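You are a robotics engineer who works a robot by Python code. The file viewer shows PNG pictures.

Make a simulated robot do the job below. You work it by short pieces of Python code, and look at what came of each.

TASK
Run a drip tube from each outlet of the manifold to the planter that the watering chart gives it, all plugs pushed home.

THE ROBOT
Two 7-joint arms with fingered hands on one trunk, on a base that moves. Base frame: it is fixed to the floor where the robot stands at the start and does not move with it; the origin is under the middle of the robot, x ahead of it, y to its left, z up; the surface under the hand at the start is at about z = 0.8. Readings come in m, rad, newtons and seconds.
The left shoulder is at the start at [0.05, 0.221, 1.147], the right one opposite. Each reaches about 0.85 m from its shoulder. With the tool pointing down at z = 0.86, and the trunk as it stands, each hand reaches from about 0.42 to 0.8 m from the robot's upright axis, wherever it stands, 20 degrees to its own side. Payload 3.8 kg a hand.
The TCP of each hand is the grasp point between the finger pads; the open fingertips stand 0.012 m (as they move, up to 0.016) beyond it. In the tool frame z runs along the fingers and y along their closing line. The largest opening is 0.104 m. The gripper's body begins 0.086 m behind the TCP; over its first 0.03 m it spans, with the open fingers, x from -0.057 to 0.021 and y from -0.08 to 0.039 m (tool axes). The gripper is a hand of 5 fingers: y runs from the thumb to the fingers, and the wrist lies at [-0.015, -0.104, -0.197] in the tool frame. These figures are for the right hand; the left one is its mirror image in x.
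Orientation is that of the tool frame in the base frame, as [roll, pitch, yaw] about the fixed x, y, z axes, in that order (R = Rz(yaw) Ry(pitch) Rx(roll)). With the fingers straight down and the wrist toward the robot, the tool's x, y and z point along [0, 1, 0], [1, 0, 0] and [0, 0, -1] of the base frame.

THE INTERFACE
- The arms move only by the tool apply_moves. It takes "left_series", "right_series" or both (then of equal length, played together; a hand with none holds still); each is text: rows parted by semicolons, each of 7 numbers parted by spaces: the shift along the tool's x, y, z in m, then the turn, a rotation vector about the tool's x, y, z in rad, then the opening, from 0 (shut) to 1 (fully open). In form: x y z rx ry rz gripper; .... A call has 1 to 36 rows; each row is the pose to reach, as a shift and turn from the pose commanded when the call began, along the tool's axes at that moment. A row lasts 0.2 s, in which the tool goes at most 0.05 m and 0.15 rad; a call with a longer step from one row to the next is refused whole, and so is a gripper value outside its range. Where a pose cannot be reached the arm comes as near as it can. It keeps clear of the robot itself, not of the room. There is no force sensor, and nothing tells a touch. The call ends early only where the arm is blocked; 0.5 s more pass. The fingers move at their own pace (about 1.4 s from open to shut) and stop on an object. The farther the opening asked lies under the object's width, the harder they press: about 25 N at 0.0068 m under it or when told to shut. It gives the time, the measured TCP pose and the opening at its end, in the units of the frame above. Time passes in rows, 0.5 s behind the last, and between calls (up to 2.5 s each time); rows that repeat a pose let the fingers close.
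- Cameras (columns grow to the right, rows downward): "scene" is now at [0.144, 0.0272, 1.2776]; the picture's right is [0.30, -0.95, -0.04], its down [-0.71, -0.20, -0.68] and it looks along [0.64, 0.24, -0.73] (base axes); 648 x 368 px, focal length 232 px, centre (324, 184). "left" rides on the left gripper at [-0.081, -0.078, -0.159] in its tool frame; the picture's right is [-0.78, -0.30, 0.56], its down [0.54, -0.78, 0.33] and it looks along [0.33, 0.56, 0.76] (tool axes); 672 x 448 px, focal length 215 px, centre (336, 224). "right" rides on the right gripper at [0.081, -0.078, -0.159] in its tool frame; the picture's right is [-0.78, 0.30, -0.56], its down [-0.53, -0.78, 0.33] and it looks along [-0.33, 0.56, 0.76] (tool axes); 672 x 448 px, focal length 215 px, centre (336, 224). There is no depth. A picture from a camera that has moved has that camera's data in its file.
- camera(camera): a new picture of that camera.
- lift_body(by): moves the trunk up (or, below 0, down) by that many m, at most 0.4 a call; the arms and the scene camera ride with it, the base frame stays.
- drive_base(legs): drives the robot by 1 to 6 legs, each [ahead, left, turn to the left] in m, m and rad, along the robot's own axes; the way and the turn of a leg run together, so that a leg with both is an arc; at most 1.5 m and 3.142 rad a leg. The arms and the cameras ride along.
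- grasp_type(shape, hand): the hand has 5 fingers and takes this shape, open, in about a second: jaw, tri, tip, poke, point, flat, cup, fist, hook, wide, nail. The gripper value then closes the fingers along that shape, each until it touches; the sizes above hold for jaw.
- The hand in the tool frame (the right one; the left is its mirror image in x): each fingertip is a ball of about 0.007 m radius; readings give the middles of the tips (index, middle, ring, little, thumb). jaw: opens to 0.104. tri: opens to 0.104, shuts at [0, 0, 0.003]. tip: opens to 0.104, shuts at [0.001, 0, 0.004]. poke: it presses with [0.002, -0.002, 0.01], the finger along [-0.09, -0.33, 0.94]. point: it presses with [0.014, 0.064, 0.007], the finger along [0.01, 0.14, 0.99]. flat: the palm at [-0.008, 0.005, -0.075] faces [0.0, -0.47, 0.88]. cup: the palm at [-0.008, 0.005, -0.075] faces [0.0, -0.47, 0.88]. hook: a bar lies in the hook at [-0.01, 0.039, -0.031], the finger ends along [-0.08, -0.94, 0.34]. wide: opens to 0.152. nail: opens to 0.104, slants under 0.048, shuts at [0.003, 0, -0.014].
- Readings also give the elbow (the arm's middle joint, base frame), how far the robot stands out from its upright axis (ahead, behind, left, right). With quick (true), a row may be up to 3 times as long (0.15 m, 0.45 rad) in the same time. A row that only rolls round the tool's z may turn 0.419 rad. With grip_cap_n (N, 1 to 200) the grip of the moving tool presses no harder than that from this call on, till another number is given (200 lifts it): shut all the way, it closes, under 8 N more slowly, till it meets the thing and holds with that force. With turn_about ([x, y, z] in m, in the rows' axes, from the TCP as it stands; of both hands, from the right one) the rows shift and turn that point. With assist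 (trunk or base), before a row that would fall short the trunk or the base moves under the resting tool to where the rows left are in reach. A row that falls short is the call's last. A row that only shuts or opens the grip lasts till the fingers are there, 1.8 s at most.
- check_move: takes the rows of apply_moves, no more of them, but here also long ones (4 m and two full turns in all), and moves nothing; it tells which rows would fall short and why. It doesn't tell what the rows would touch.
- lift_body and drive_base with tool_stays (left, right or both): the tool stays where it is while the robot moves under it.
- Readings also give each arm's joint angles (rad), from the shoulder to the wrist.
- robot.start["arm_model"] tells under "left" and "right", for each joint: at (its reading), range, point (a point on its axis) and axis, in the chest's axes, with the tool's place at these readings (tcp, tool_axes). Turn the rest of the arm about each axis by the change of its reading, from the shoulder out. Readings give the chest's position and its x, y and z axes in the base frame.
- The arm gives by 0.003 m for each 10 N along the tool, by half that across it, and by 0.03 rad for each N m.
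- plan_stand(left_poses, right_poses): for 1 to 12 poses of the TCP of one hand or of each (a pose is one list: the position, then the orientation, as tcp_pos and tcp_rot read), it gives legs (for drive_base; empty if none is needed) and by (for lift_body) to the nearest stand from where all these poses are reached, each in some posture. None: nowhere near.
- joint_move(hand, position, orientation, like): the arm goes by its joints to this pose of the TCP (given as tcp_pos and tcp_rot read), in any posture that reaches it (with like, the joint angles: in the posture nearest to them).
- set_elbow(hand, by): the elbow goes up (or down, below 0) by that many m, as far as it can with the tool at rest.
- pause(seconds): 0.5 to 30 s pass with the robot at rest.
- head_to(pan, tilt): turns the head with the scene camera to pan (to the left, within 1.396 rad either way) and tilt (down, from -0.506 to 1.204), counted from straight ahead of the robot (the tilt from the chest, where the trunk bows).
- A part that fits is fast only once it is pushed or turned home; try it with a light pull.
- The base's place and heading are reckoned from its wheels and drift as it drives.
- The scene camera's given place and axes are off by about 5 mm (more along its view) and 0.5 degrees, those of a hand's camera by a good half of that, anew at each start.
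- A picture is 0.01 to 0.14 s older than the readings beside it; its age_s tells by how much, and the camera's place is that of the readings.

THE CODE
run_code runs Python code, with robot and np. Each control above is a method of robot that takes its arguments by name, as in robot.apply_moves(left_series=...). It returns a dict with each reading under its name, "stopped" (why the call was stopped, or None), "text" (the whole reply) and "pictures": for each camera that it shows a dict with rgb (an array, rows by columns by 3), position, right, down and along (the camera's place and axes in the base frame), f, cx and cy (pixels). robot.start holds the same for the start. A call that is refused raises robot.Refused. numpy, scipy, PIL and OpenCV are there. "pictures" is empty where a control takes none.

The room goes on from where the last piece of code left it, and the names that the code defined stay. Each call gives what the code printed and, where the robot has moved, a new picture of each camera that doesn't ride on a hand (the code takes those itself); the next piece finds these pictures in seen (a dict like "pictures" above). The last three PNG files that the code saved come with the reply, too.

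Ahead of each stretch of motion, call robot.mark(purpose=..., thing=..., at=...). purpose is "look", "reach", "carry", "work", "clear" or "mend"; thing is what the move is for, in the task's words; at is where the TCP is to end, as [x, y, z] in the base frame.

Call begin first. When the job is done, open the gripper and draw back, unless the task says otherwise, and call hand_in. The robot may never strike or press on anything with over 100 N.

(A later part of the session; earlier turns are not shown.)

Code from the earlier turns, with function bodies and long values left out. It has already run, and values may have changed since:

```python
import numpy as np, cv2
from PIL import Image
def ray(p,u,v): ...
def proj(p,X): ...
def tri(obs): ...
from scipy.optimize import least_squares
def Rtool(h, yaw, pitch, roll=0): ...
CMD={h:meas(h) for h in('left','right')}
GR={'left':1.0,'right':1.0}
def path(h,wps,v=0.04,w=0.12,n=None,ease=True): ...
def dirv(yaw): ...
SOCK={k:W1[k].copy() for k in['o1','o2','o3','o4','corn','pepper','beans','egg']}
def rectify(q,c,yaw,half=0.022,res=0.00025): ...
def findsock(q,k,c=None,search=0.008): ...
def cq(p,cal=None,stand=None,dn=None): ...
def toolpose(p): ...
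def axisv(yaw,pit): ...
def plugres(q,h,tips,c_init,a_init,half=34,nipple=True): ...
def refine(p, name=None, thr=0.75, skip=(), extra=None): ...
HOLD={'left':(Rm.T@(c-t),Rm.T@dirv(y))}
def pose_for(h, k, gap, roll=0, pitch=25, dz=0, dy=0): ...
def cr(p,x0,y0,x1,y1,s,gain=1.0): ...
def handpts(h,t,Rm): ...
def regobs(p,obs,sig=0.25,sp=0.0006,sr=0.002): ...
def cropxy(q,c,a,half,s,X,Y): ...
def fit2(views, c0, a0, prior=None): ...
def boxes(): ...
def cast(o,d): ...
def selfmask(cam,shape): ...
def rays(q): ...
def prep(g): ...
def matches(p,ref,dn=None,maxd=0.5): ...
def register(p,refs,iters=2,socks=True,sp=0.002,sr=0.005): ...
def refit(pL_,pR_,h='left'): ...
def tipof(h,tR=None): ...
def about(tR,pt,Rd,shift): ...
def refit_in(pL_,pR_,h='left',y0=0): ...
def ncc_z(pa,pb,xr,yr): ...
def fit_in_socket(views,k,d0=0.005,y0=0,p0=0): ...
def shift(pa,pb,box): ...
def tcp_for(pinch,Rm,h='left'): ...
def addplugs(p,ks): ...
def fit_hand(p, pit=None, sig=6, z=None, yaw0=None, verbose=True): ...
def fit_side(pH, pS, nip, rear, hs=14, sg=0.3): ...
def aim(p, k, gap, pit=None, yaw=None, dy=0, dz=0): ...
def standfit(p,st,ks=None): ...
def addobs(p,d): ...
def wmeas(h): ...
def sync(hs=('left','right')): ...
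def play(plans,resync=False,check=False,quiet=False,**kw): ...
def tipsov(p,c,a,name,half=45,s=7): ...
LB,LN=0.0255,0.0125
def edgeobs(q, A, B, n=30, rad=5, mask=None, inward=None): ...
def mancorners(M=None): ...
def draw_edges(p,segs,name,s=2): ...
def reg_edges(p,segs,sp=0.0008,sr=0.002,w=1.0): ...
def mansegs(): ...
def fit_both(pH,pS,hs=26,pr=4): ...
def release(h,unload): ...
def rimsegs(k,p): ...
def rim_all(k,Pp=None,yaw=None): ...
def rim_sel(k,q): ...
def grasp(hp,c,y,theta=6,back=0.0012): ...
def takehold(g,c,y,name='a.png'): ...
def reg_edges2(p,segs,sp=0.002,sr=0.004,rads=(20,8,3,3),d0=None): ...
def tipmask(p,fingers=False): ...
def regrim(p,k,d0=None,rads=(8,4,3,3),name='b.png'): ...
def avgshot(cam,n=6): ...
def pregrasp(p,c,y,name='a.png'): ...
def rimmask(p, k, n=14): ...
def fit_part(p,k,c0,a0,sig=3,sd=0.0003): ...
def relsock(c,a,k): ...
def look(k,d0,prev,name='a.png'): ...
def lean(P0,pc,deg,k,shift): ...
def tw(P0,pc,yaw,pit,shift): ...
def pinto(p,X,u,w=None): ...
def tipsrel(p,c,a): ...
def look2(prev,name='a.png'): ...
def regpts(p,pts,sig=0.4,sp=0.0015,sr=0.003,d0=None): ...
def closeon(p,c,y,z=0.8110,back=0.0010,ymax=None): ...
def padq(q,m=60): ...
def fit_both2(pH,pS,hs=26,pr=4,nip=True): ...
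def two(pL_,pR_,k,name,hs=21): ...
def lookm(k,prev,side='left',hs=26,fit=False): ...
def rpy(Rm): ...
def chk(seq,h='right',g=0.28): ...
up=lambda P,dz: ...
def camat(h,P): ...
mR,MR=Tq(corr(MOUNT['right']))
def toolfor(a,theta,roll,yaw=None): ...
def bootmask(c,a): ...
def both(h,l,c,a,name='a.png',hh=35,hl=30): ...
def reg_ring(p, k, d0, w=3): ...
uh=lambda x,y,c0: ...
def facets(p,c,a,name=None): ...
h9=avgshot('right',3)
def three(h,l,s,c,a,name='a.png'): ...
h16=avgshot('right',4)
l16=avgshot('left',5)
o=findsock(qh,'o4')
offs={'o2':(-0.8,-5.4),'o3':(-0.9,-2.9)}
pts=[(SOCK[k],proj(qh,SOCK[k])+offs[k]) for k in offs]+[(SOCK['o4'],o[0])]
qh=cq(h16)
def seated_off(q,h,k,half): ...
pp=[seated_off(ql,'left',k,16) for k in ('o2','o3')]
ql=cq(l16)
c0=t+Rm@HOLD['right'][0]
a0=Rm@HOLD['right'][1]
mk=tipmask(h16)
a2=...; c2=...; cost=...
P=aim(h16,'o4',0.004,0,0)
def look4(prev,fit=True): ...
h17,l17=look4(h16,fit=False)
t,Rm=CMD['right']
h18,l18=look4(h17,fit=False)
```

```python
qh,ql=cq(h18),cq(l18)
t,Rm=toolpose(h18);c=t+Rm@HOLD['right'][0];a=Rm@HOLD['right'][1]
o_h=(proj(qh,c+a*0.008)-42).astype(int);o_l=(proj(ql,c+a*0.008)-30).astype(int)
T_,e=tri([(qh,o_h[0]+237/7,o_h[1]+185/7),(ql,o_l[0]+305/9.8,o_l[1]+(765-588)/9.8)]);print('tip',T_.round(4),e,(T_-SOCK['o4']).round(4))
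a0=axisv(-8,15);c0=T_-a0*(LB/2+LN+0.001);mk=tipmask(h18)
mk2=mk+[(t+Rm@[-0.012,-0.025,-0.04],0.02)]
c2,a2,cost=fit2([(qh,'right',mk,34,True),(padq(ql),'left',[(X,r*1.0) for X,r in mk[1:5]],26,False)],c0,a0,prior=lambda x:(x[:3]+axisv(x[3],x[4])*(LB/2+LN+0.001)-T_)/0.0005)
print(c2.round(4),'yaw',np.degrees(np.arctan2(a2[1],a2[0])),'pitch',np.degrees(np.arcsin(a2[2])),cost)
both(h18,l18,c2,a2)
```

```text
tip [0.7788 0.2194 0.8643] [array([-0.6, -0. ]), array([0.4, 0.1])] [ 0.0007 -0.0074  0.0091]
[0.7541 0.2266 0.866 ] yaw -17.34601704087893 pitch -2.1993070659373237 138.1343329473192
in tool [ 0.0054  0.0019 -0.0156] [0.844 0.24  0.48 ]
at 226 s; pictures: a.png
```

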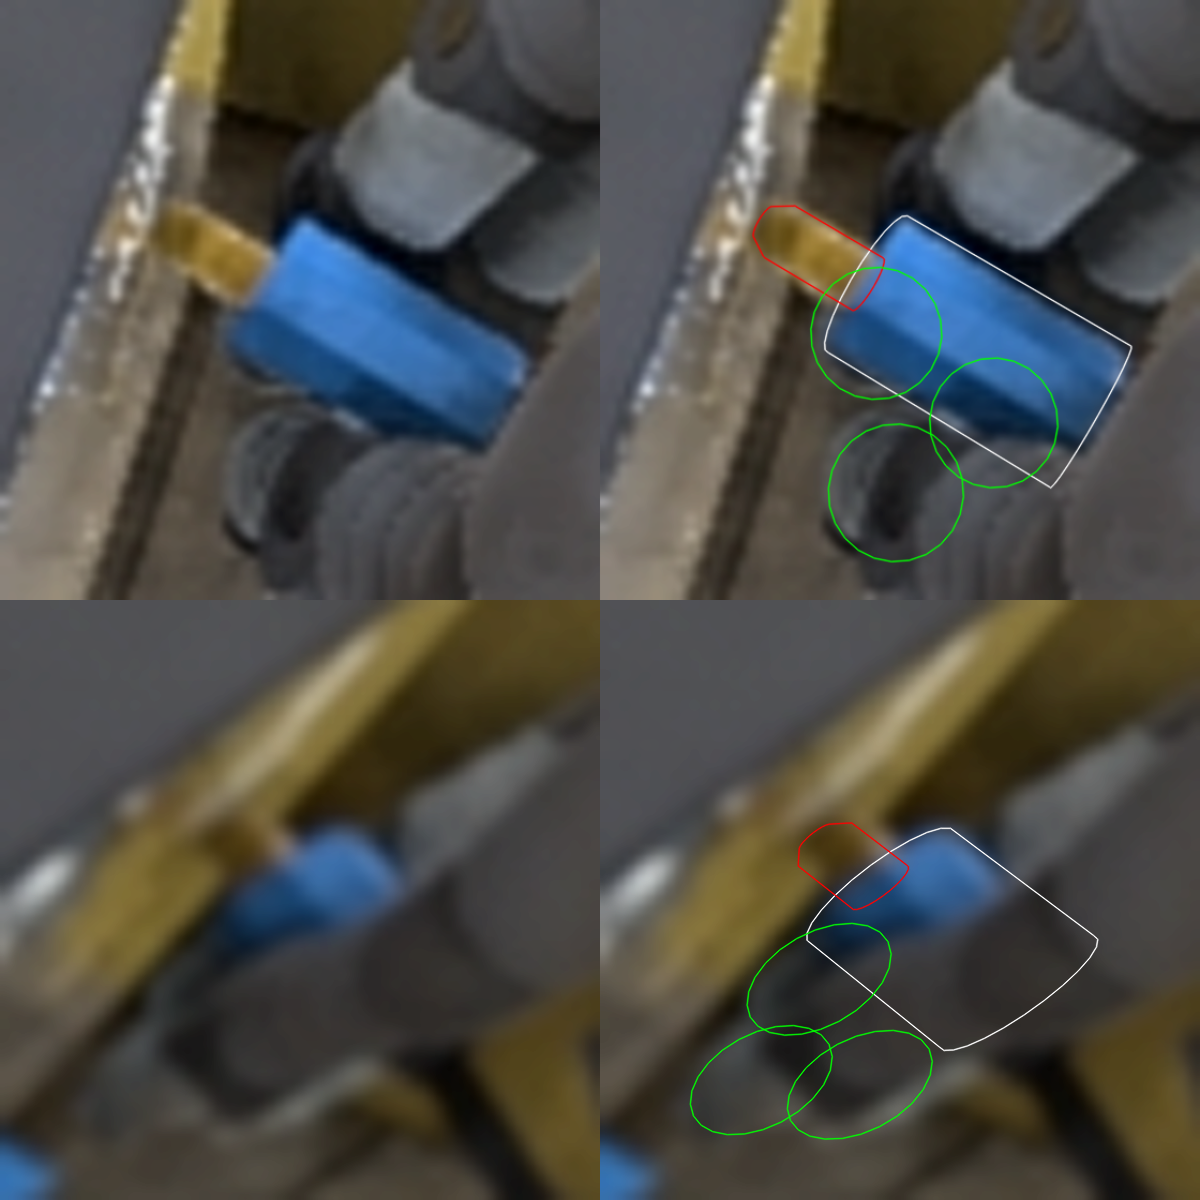

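```python
CMD['right']=toolpose(h18)
Rg=Rtool('right',-9,6,0);tg=np.array([0.7485,0.2285,0.858]);print(tg+Rg@mR)
robot.mark(purpose="mend",thing="plug of the front tube, to grip it anew",at=list(tg))
pl=path('right',[(tg,Rg,0)],v=0.005,w=0.08)+[(tg,Rg,0.07)]
play({'right':pl},check=True)
h19=avgshot('right',2);h19=avgshot('right',3);reg_edges2(h19,mansegs(),rads=(8,4,3),d0=h9['dn'].copy(),sp=0.0015,sr=0.002)
l19=avgshot('left',4);l19['dn']=l18['dn'].copy();s19=avgshot('scene',3);refine(s19,skip=('o4',))
t,Rm=toolpose(h19);print(t)
three(h19,l19,s19,t+Rm@[0.001,0,-0.004],Rm@[0.995,0,0.1])
```

```text
[0.82382717 0.29818436 1.02405888]
right 8 rows; err mm [-0.8 -1.1 -1.1] deg [ 0.08 -0.09  0.11]
right t 228.3 stopped None pos [0.7507 0.2325 0.8569] gap 0.0083 elbow [0.4565, 0.1828, 1.1464] q [1.775, 0.222, -2.059, 0.895, -1.73, 1.651, -0.707]
   tips [[0.0076, 0.0107, 0.0039], [-0.0093, 0.0095, 0.0032], [-0.0247, -0.0062, -0.0557], [-0.0366, -0.0075, -0.0623], [-0.0006, -0.0115, 0.0023]] chest [0.1258, 0.4409, 1.1498] base [0.1126, 0.4406, 0.006]
8 edges 107 med 0.23 dn [ 0.8  1.   2.   2.7 -0.2 -0.7]
4 edges 105 med 0.20 dn [0.  0.9 3.2 5.1 0.  0.4]
3 edges 102 med 0.19 dn [-0.   0.8  3.4  4.8 -0.   0.3]
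reg ['o1', 'beans', 'egg'] dn [ 0.  -0.1  0.1  0.2  0.1 -0.5] res px [-0.02  0.11  0.02 -0.08  0.   -0.04]
[0.74897265 0.22639268 0.8558348 ]
in tool [ 0.001  0.    -0.004] [0.995 0.    0.1  ]
at 228 s; pictures: scene, a.png
```

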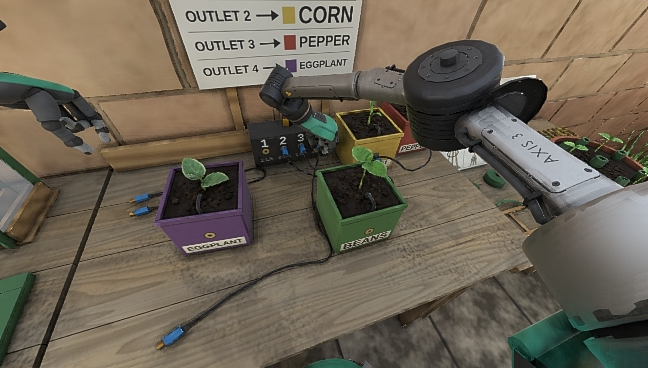

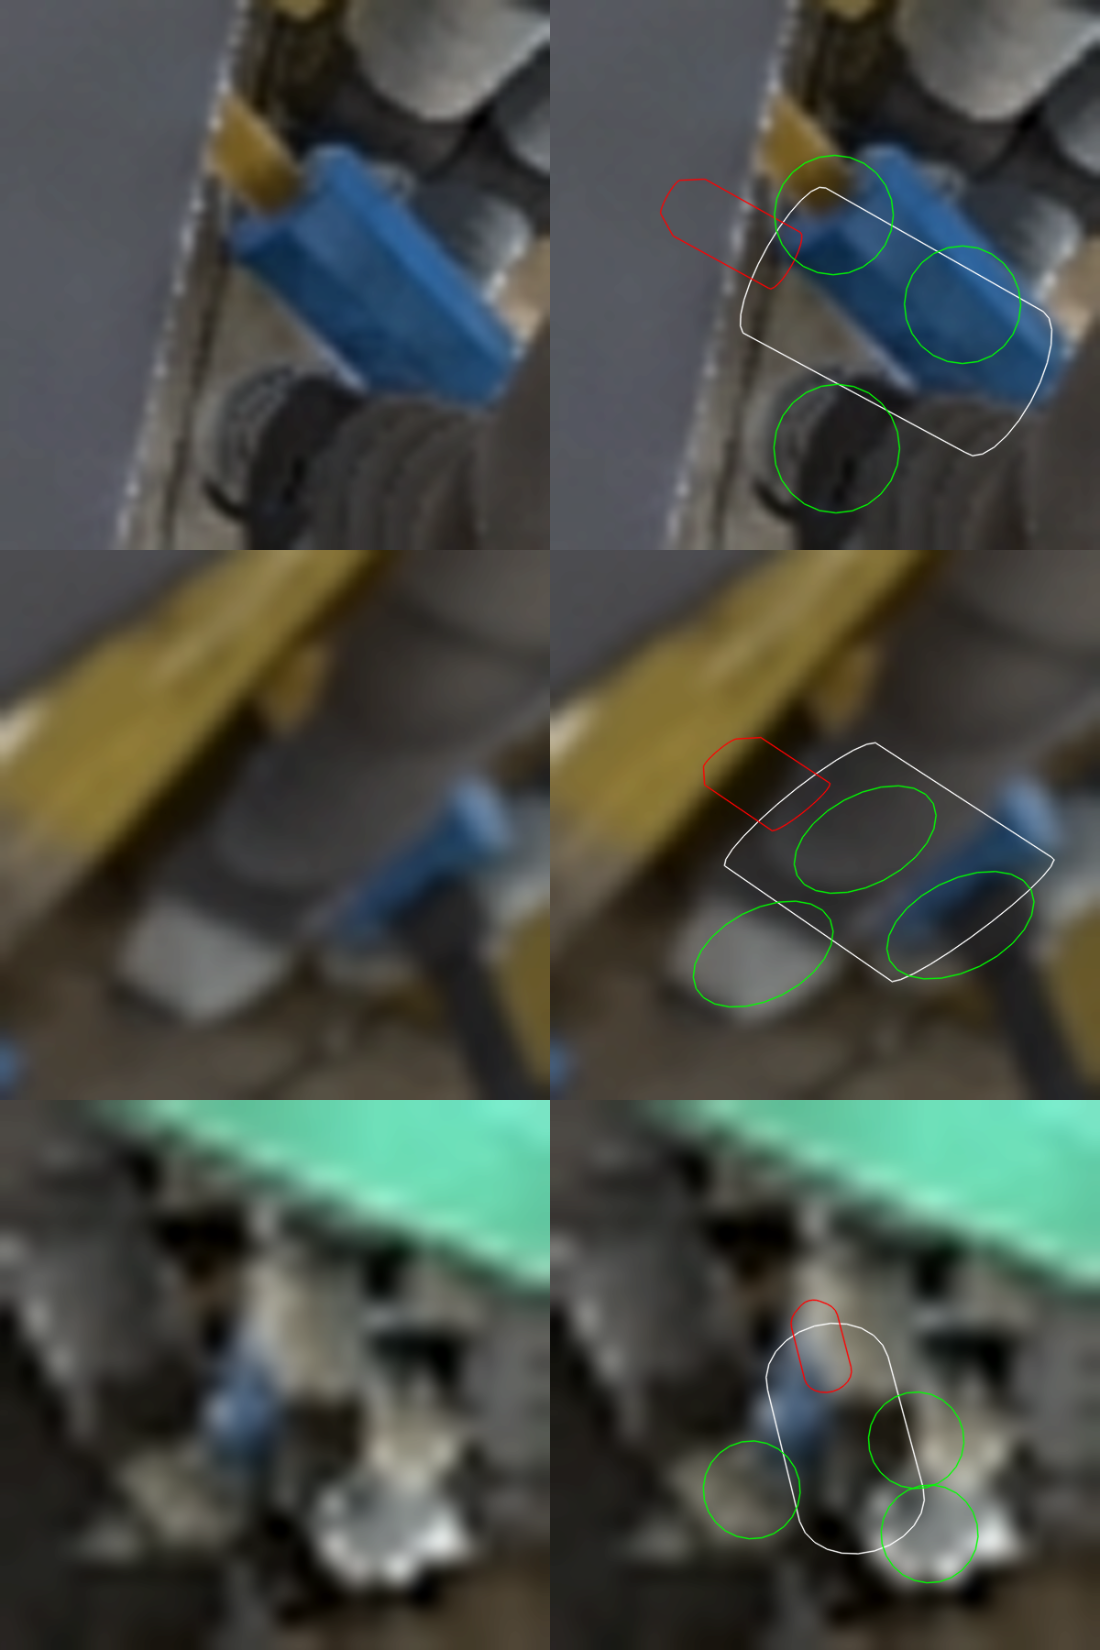

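```python
qh,ql=cq(h19),cq(l19)
t,Rm=toolpose(h19);c=t+Rm@[0.001,0,-0.004];a=Rm@[0.995,0,0.1]
o_h=(proj(qh,c+a*0.008)-30).astype(int);o_l=(proj(ql,c+a*0.008)-25).astype(int)
T_,e=tri([(qh,o_h[0]+215/9.167,o_h[1]+122/9.167),(ql,o_l[0]+285/11,o_l[1]+(665-550)/11)]);print('tip',T_.round(4),e,(T_-SOCK['o4']).round(4))
R_,e=tri([(qh,o_h[0]+478/9.167,o_h[1]+392/9.167),(ql,o_l[0]+430/11,o_l[1]+(890-550)/11)]);print('rear',R_.round(4),e,np.linalg.norm(T_-R_))
a0=(T_-R_)/np.linalg.norm(T_-R_);c0=R_+a0*LB/2
print(c0.round(4),'yaw',np.degrees(np.arctan2(a0[1],a0[0])),'pitch',np.degrees(np.arcsin(a0[2])))
three(h19,l19,s19,c0,a0)
Image.fromarray(cr(l19,540,30,672,200,7,1.7)).save('b.png')
```

```text
tip [0.7714 0.2178 0.871 ] [array([-0.8,  0.3]), array([ 0.8, -0.2])] [-0.0067 -0.009   0.0158]
rear [0.7379 0.2314 0.8657] [array([-0.5,  0.2]), array([ 0.6, -0.2])] 0.03660049655750086
[0.7496 0.2266 0.8676] yaw -22.105943943499206 pitch 8.275165817842382
in tool [ 0.0018 -0.0003 -0.0116] [ 0.973  0.226 -0.036]
at 228 s; pictures: a.png, b.png
```

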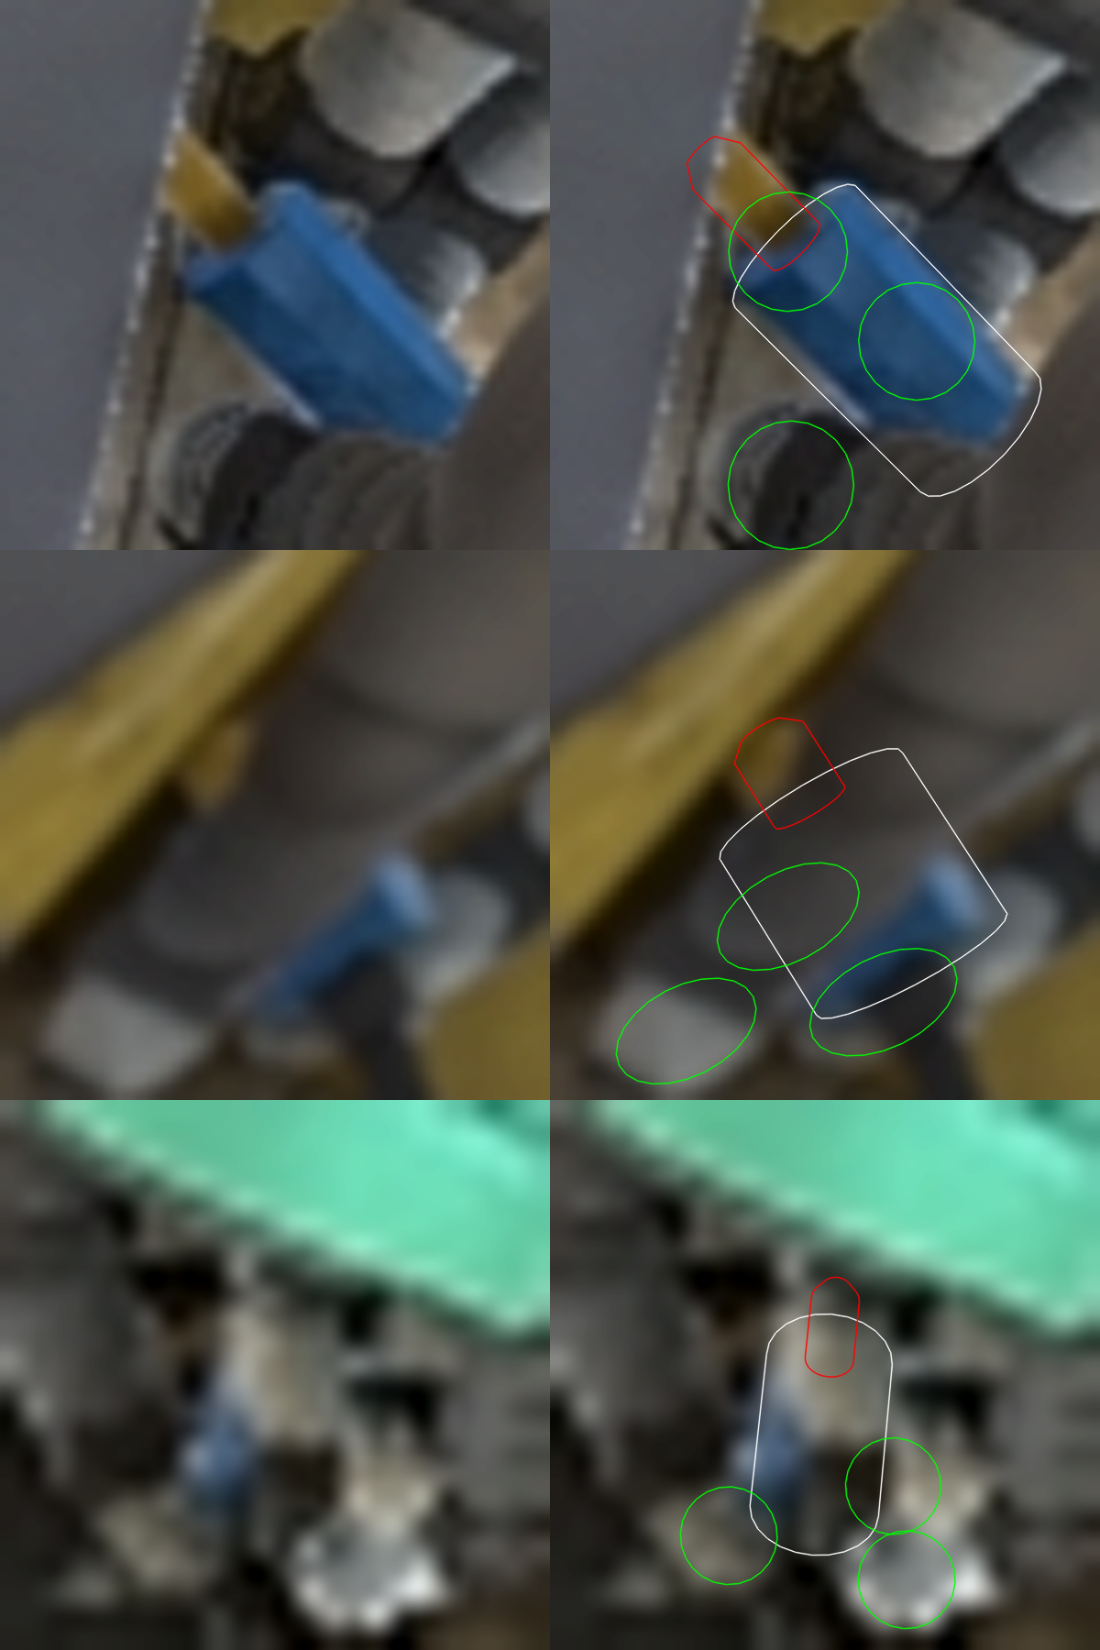

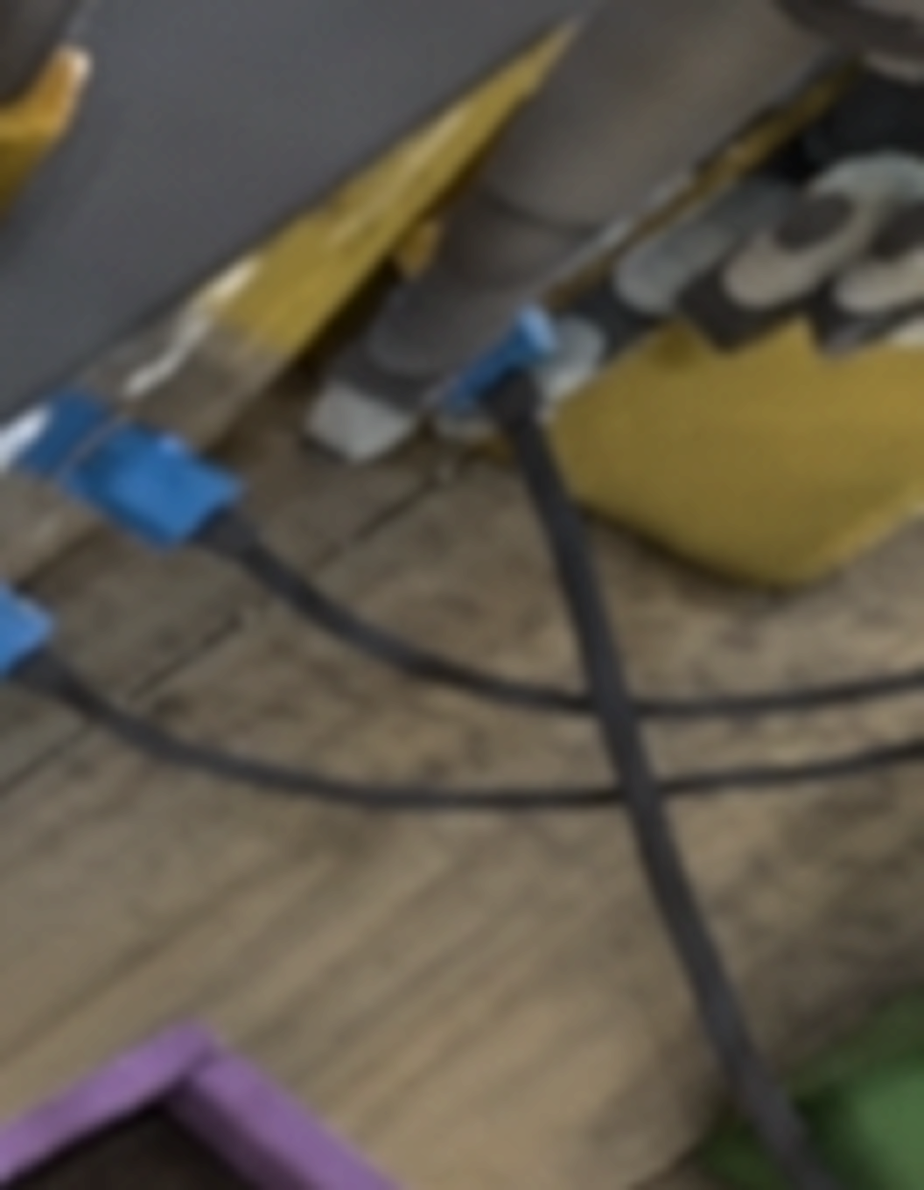

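```python
CMD['right']=toolpose(h19)
Rg=Rtool('right',-22,9,0);tg=np.array([0.7455,0.2285,0.861]);print(tg+Rg@mR,tg+Rg@[0.02,0.045,-0.06])
play({'right':path('right',[(tg,Rg,0.07)],v=0.005,w=0.09)},check=True)
h20=avgshot('right',2);h20=avgshot('right',3);reg_edges2(h20,mansegs(),rads=(8,4,3),d0=h9['dn'].copy(),sp=0.001,sr=0.002)
l20=avgshot('left',4);l20['dn']=l18['dn'].copy();s20=avgshot('scene',3);refine(s20,skip=('o4',))
t,Rm=toolpose(h20);print(t)
three(h20,l20,s20,t+Rm@[0.001,0,-0.004],Rm@[0.995,0,0.1])
```

```text
[0.82643341 0.28274168 1.03015457] [0.73825547 0.18289292 0.92338999]
right 5 rows; err mm [-0.7  0.4  2.5] deg [ 0.53  0.16 -0.01]
right t 229.8 stopped None pos [0.7478 0.234  0.8635] gap 0.0084 elbow [0.4607, 0.2043, 1.1398] q [1.744, 0.154, -2.035, 0.752, -1.681, 1.737, -0.559]
   tips [[0.0076, 0.0107, 0.0039], [-0.0093, 0.0095, 0.0032], [-0.0255, -0.0072, -0.0551], [-0.0354, -0.0076, -0.0621], [-0.0006, -0.0115, 0.0023]] chest [0.1258, 0.4409, 1.1498] base [0.1126, 0.4406, 0.006]
8 edges 105 med 0.21 dn [1.2 0.6 3.  0.3 1.1 2.4]
4 edges 95 med 0.18 dn [ 2.2  0.7  1.7 -0.2  0.   0.7]
3 edges 100 med 0.16 dn [ 2.8  0.9  0.9 -0.2 -0.4 -0.1]
reg ['o1', 'beans', 'egg'] dn [-0.  -0.1  0.2  0.1 -0.1 -0.4] res px [-0.06  0.11 -0.02 -0.05  0.06 -0.05]
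[0.74520788 0.22968414 0.8629773 ]
in tool [ 0.001 -0.    -0.004] [ 0.995 -0.     0.1  ]
at 230 s; pictures: scene, a.png
```

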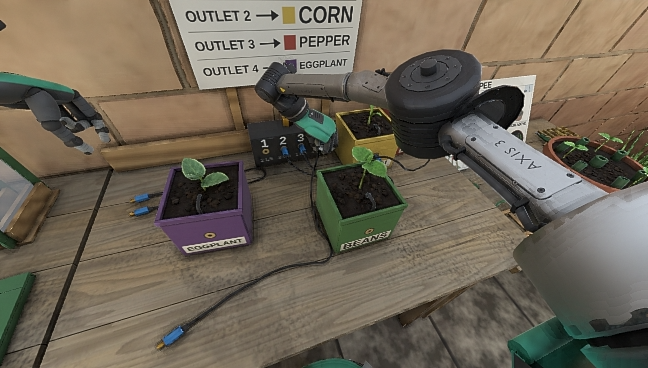

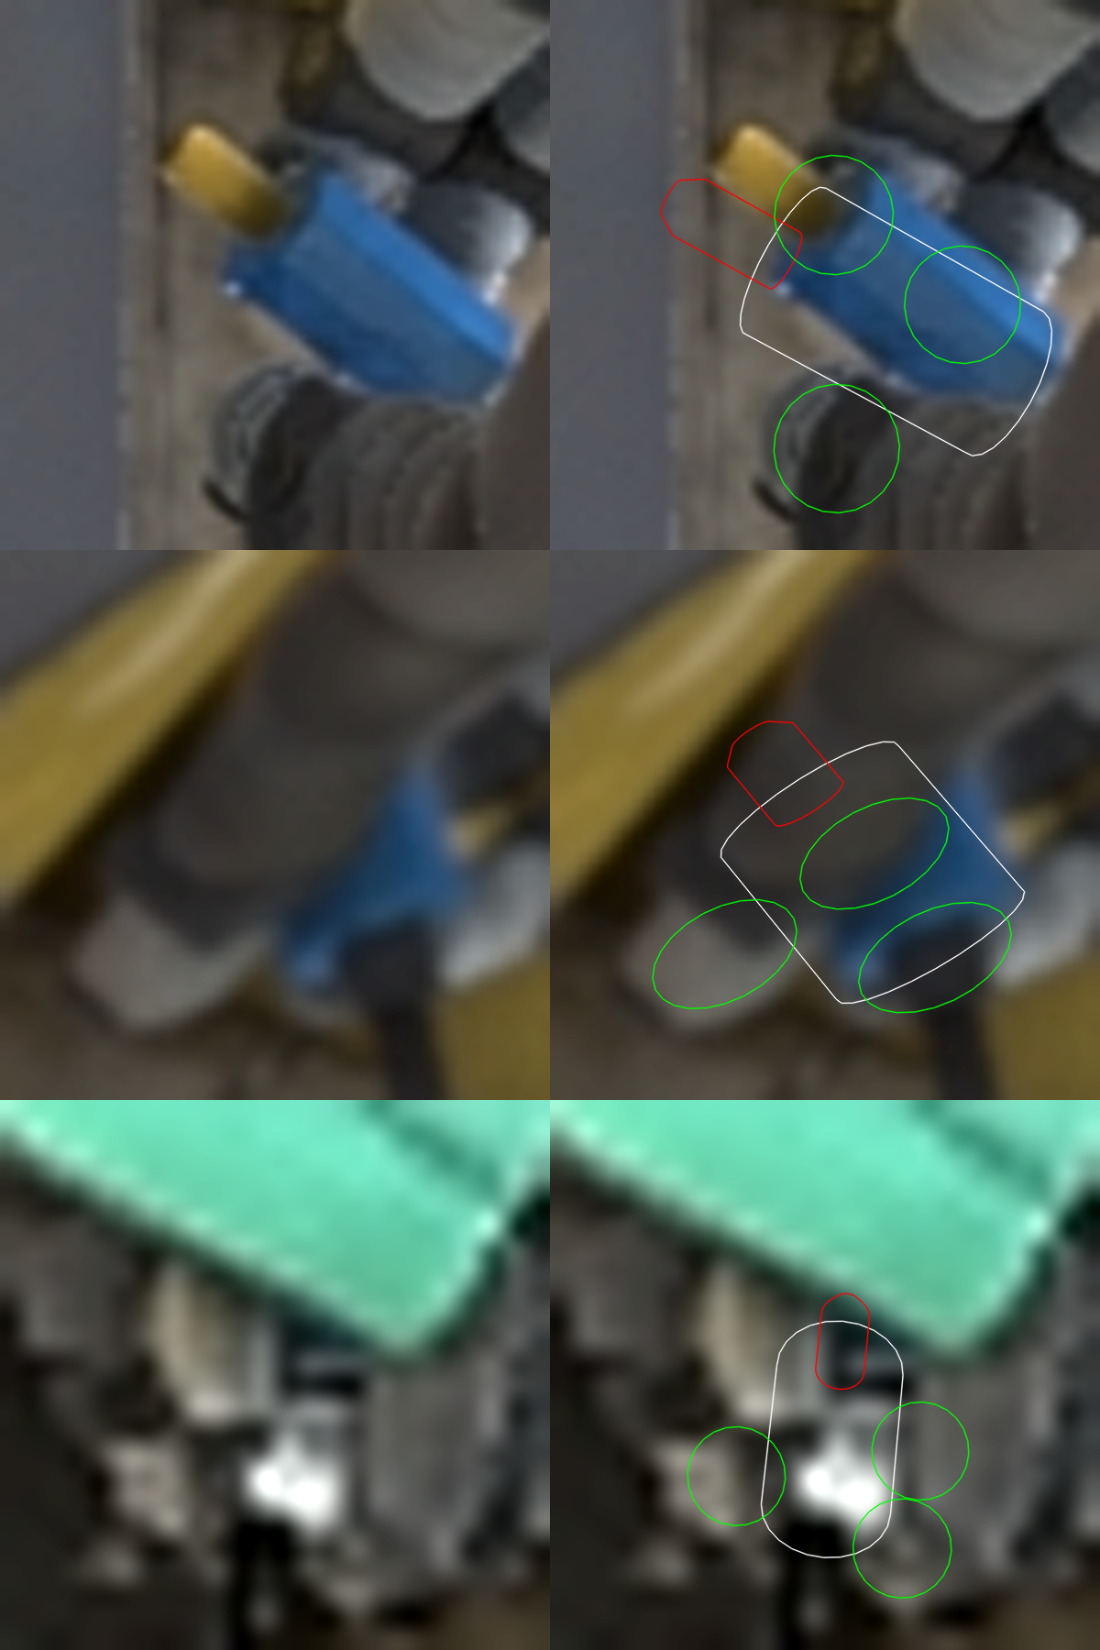

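```python
def fitloose(h,l,ct,at,pw=1.0):
    t,Rm=toolpose(h);c0=t+Rm@ct;a0=Rm@at;mk=tipmask(h);tp=np.array(h['st']['right_fingertips'])
    mh=mk+[(t+Rm@[-0.012,-0.025,-0.045],0.021)]
    ml=[(t+Rm@(tp[4]+k*np.array([0,-0.004,-0.006])),0.0075+0.0006*k) for k in range(8)]
    for it in range(2):
        c0,a0,cost=fit2([(cq(h),'right',mh,34,True),(padq(cq(l)),'left',ml+bootmask(c0,a0),26,False)],c0,a0)
    print(c0.round(4),'yaw %.1f pitch %.1f cost %.1f'%(np.degrees(np.arctan2(a0[1],a0[0])),np.degrees(np.arcsin(a0[2])),cost));return c0,a0
c2,a2=fitloose(h20,l20,np.array([0.001,0.001,-0.008]),np.array([0.98,0.05,-0.15]))
three(h20,l20,s20,c2,a2)
```

```text
[0.7421 0.2268 0.8666] yaw -38.1 pitch -6.5 cost 81.7
in tool [-0.0013  0.0038 -0.0039] [0.926 0.278 0.256]
at 230 s; pictures: a.png
```

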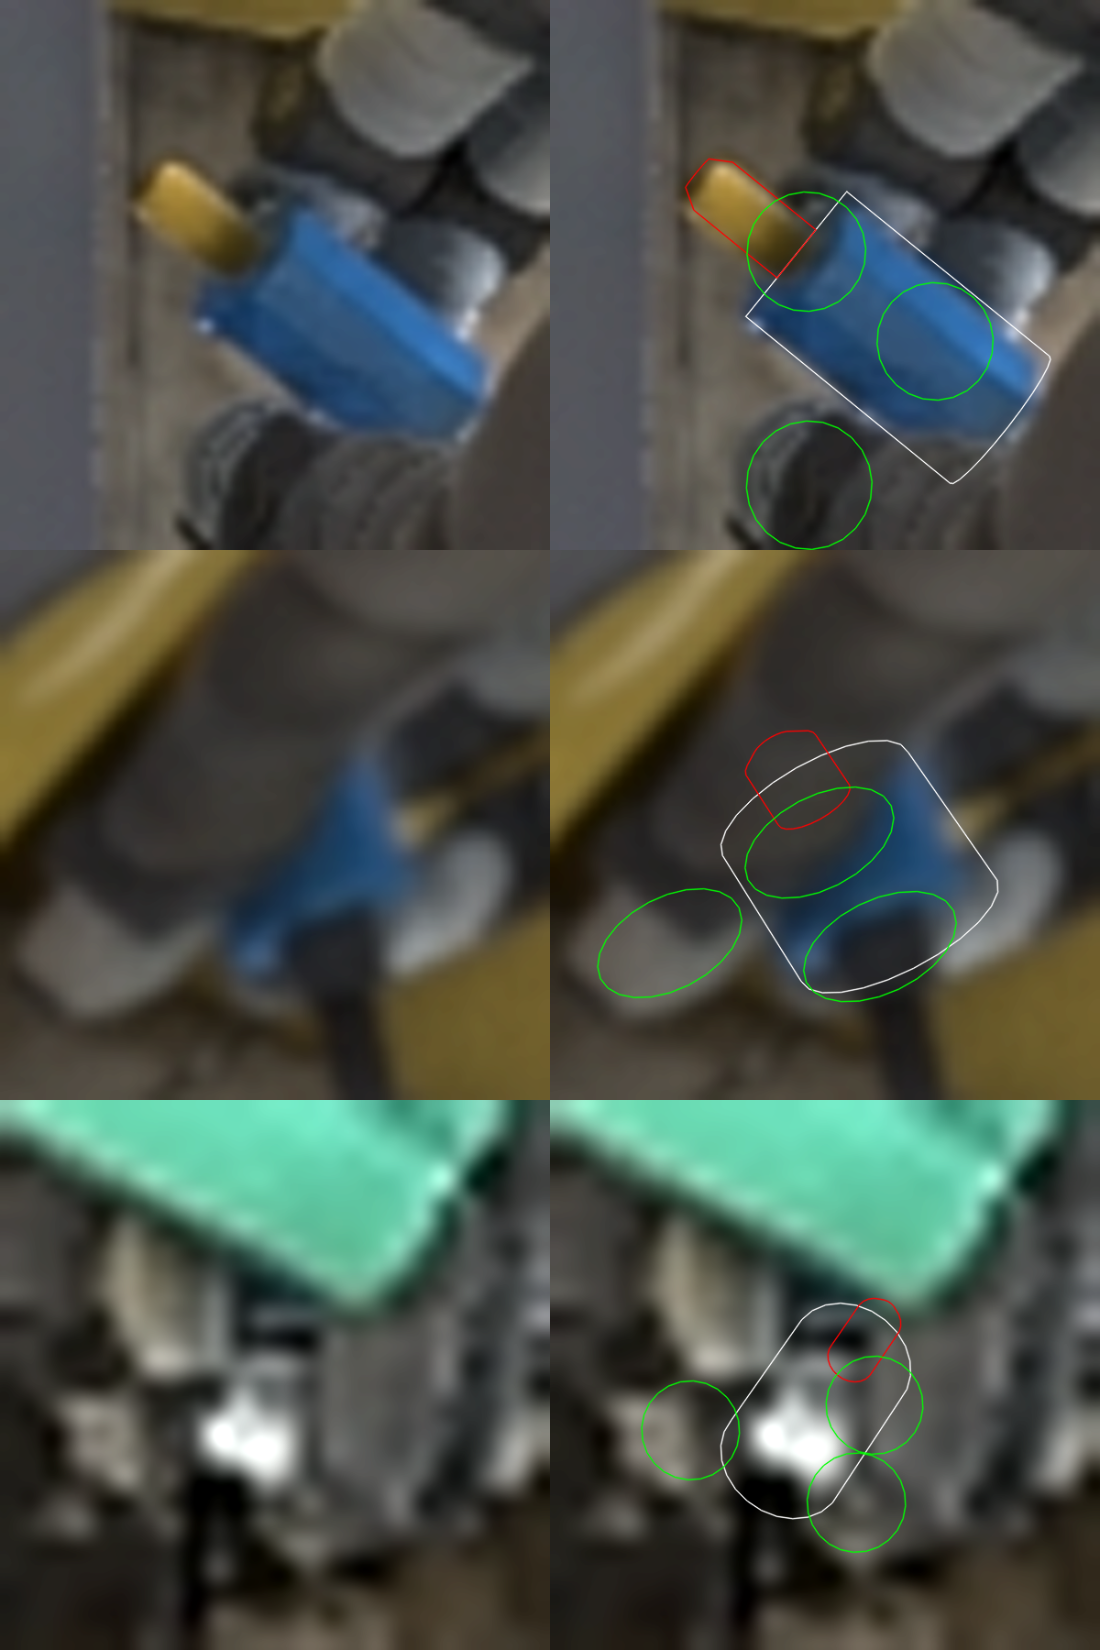

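```python
qh,ql,qs=cq(h20),cq(l20),cq(s20)
o_h=(proj(qh,c2+a2*0.008)-30).astype(int);o_l=(proj(ql,c2+a2*0.008)-25).astype(int);o_s=(proj(qs,c2+a2*0.008)-12).astype(int)
R_,e=tri([(qh,o_h[0]+450/9.167,o_h[1]+425/9.167),(ql,o_l[0]+335/11,o_l[1]+(925-550)/11),(qs,o_s[0]+225/22.9,o_s[1]+(1475-1100)/22.9)]);print('rear',R_.round(4),e)
o,d=ray(qh,o_h[0]+152/9.167,o_h[1]+182/9.167);b=(R_-o)@d;L=0.0385;hh=np.sqrt(max(L*L-(np.linalg.norm(R_-o)**2-b*b),0))
t,Rm=toolpose(h20)
for sg in (-1,1):
    T_=o+d*(b+sg*hh);a=(T_-R_)/np.linalg.norm(T_-R_);c=R_+a*LB/2
    print(sg,'c tool',(Rm.T@(c-t)).round(4),'a tool',(Rm.T@a).round(3),'yaw %.1f pitch %.1f'%(np.degrees(np.arctan2(a[1],a[0])),np.degrees(np.arcsin(a[2]))))
    if sg<0:c3,a3=c,a
three(h20,l20,s20,c3,a3)
```

```text
rear [0.7324 0.2352 0.8675] [array([-0.6,  0. ]), array([0.2, 1.1]), array([ 0.1, -0.5])]
-1 c tool [-0.0005  0.0012 -0.007 ] a tool [ 0.992  0.121 -0.034] yaw -29.1 pitch 10.6
1 c tool [-0.0026  0.0045 -0.0012] a tool [0.825 0.378 0.421] yaw -45.1 pitch -17.0
in tool [-0.0005  0.0012 -0.007 ] [ 0.992  0.121 -0.034]
at 230 s; pictures: a.png
```

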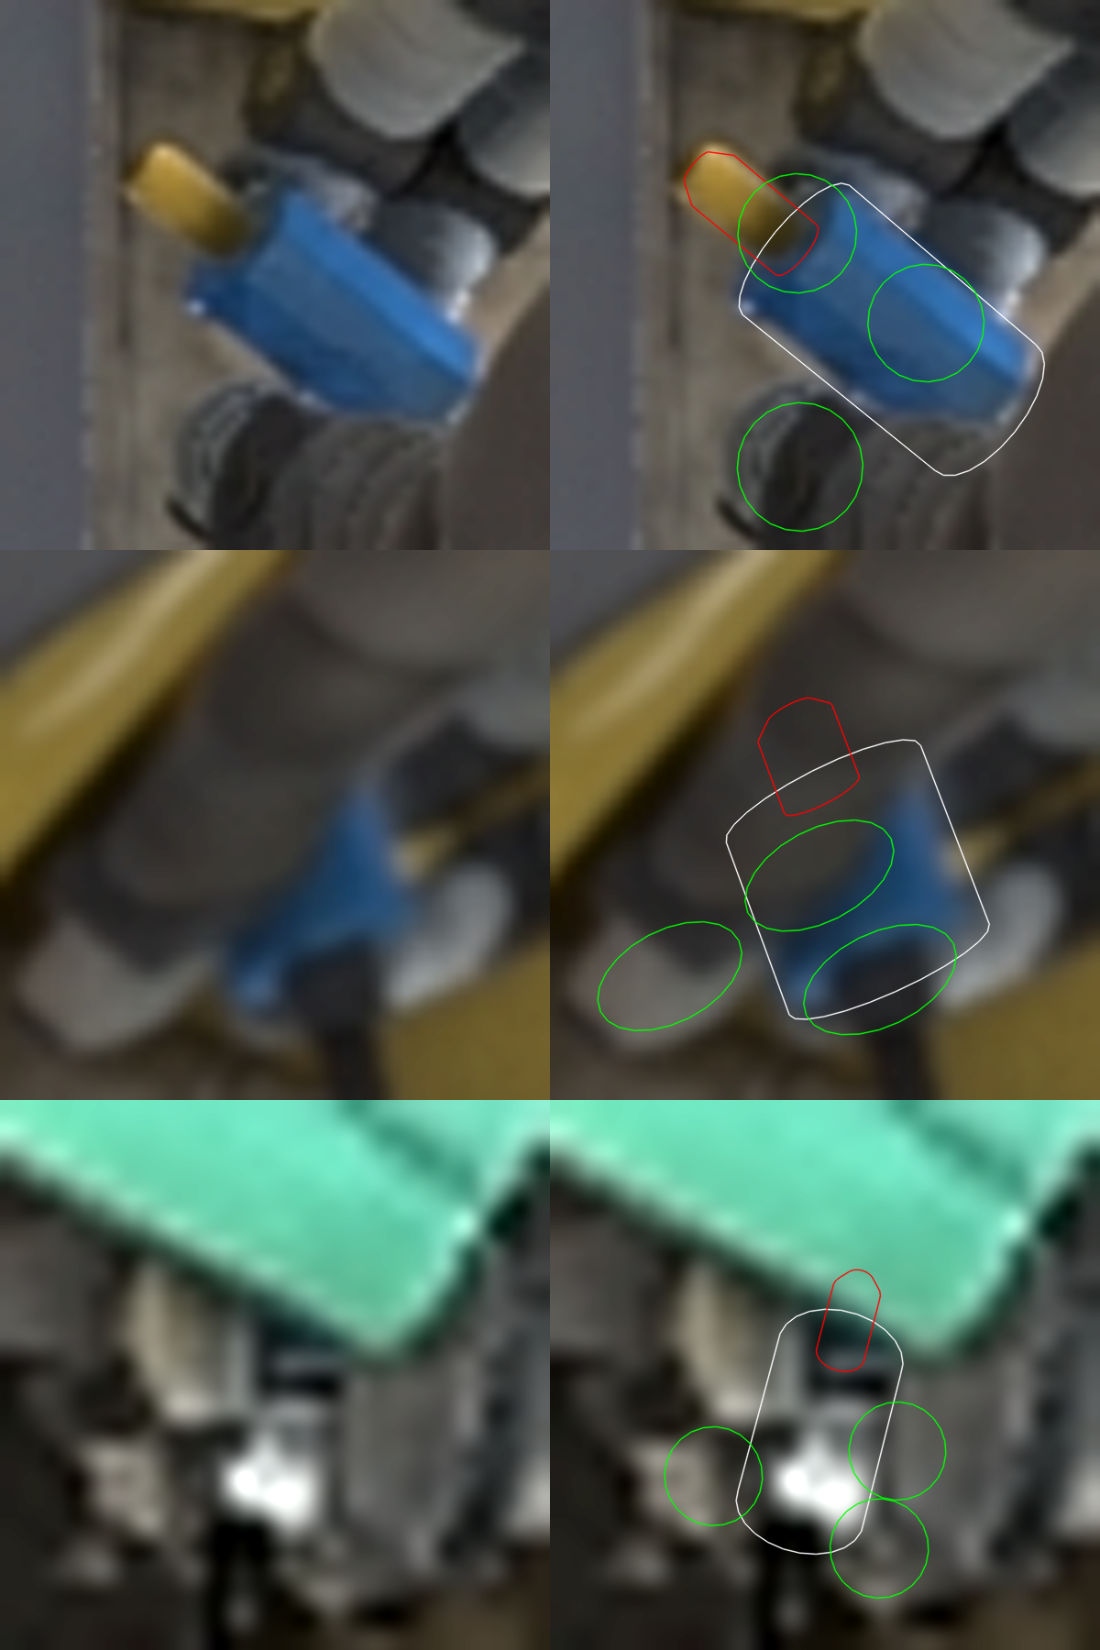

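```python
t,Rm=CMD['right'];Rg=Rtool('right',-24,9,0);t2=t+[-0.003,0.001,-0.006]
play({'right':[(t+[-0.0015,0.0005,-0.003],Rm,0.118),(t2,Rg,0.118),(t2,Rg,0.118)]},quiet=False)
h21=avgshot('right',2);h21['dn']=h20['dn'].copy()
Image.fromarray(np.hstack([cr(a_,295,225,365,290,9,1.7) for a_ in (h20,h21)])).save('c.png')
l21=avgshot('left',3);l21['dn']=l18['dn'].copy();s21=avgshot('scene',2);s21['dn']=s20['dn'].copy()
reg_edges2(h21,mansegs(),rads=(8,4,3),d0=h20['dn'].copy(),sp=0.001,sr=0.002)
t,Rm=toolpose(h21);three(h21,l21,s21,t+Rm@[0.0,0,-0.003],Rm@[0.997,0.05,0.05])
```

```text
right 3 rows; err mm [-0.6 -0.2  2.5] deg [0.51 0.22 0.09]
right t 230.8 stopped None pos [0.7449 0.2344 0.8575] gap 0.0121 elbow [0.4602, 0.2089, 1.1346] q [1.726, 0.141, -2.032, 0.728, -1.674, 1.745, -0.536]
   tips [[0.0078, 0.0127, 0.0045], [-0.0096, 0.0128, 0.0035], [-0.0255, -0.0072, -0.0551], [-0.0354, -0.0076, -0.0621], [-0.0005, -0.014, 0.0037]] chest [0.1258, 0.4409, 1.1498] base [0.1126, 0.4406, 0.006]
8 edges 105 med 0.22 dn [ 0.2  0.7  0.9  0.3 -1.3 -0.9]
4 edges 105 med 0.20 dn [ 0.1  0.7  0.9  0.  -0.9 -0.5]
3 edges 104 med 0.20 dn [ 0.2  0.7  0.8 -0.  -0.9 -0.6]
in tool [ 0.    -0.    -0.003] [0.997 0.05  0.05 ]
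at 231 s; pictures: scene, c.png, a.png
```

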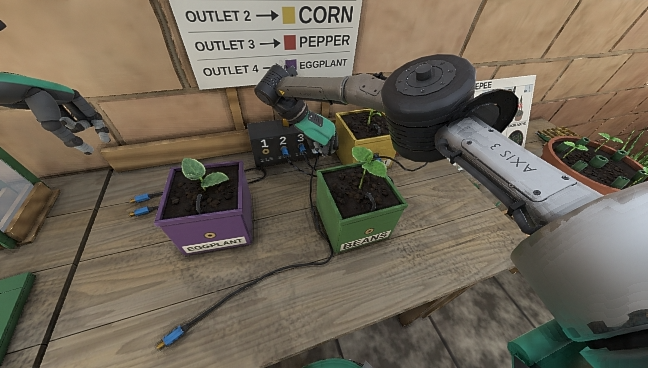

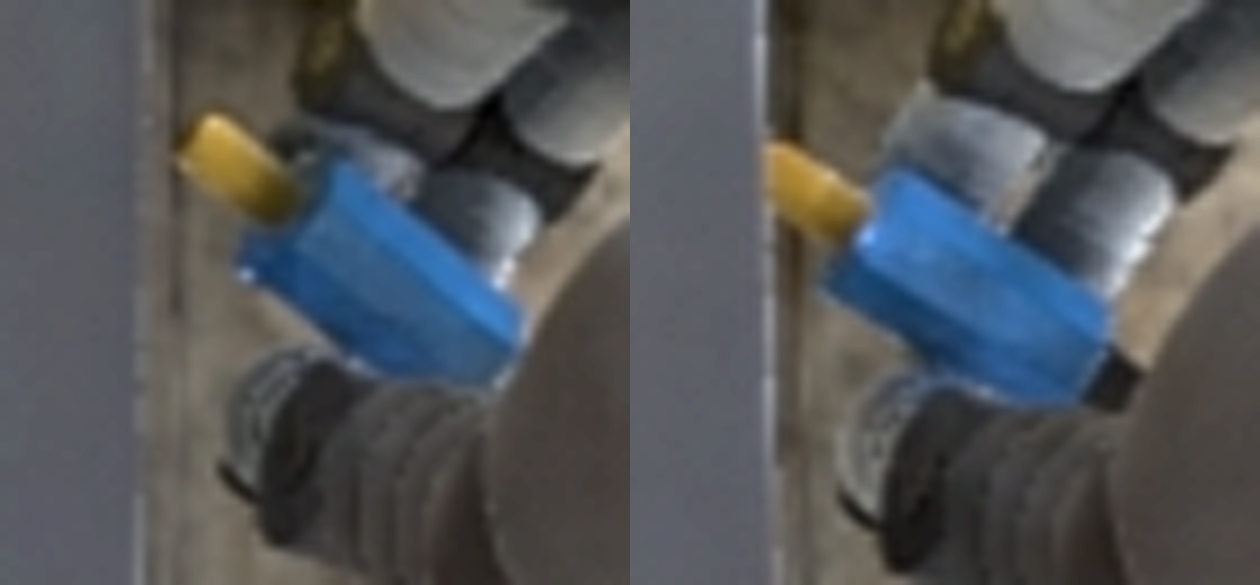

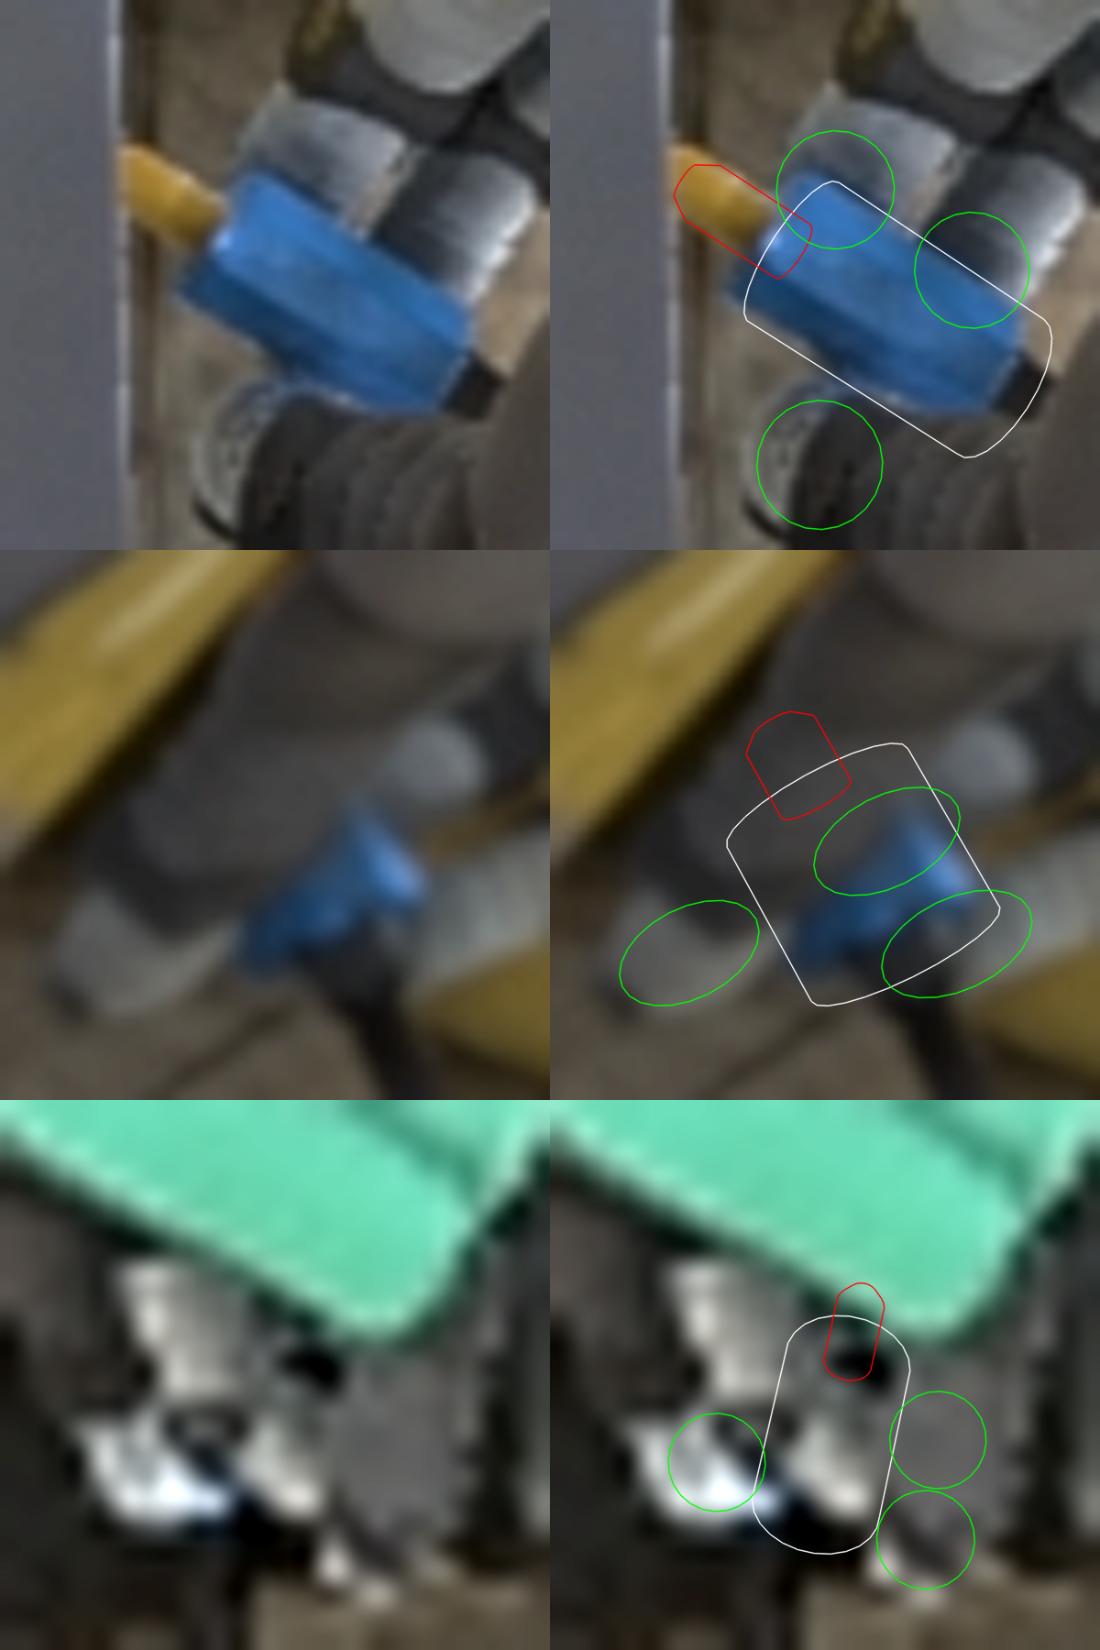

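```python
CMD['right']=toolpose(h21);t,Rm=CMD['right']
HOLD['right']=(np.array([0.002,-0.0005,-0.003]),np.array([0.997,0.04,0.06])/np.linalg.norm([0.997,0.04,0.06]))
P4=pose_for('right','o4',0.009,roll=5,pitch=4);print(P4[0],P4[0]+P4[1]@mR,P4[0]+P4[1]@[0.02,0.045,-0.06])
robot.mark(purpose="carry",thing="plug of the front tube to outlet 4",at=list(P4[0]))
GR['right']=0.0
pl=[(t,Rm,0.0)]+path('right',[(P4[0],P4[1],0)],v=0.005,w=0.09)
play({'right':pl},check=True,grip_cap_n=9)
h22=avgshot('right',2);h22=avgshot('right',3);reg_edges2(h22,mansegs(),rads=(8,4,3),d0=h21['dn'].copy(),sp=0.001,sr=0.002);draw_edges(h22,mansegs(),'b.png')
l22=avgshot('left',4);l22['dn']=l18['dn'].copy()
two(h22,l22,'o4','a.png',hs=30)
```

```text
[0.74204594 0.2264848  0.85204939] [0.80960478 0.29530318 1.02177116] [0.76019312 0.17700841 0.90903857]
right 9 rows; err mm [-1.1  1.5  0.5] deg [-0.12  0.07 -0.18]
right t 233.1 stopped None pos [0.744  0.2331 0.8525] gap 0.0053 elbow [0.449, 0.1465, 1.1586] q [1.806, 0.349, -2.039, 1.077, -1.751, 1.55, -0.831]
   tips [[0.008, 0.0066, 0.0019], [-0.0101, 0.0048, 0.0021], [-0.0246, -0.0047, -0.0655], [-0.0365, -0.0054, -0.0712], [-0.0003, -0.003, -0.0001]] chest [0.1258, 0.4409, 1.1498] base [0.1126, 0.4406, 0.006]
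8 edges 118 med 0.16 dn [ 0.   1.1 -0.3  0.4 -1.2 -0.8]
4 edges 120 med 0.17 dn [ 0.   1.2 -0.3  0.4 -1.4 -0.7]
3 edges 120 med 0.16 dn [ 0.   1.2 -0.3  0.4 -1.4 -0.7]
tip rel socket mm: along -9.4 left 1.7 up 0.4 yaw -0.2 pitch -0.0
at 233 s; pictures: scene, b.png, a.png
```

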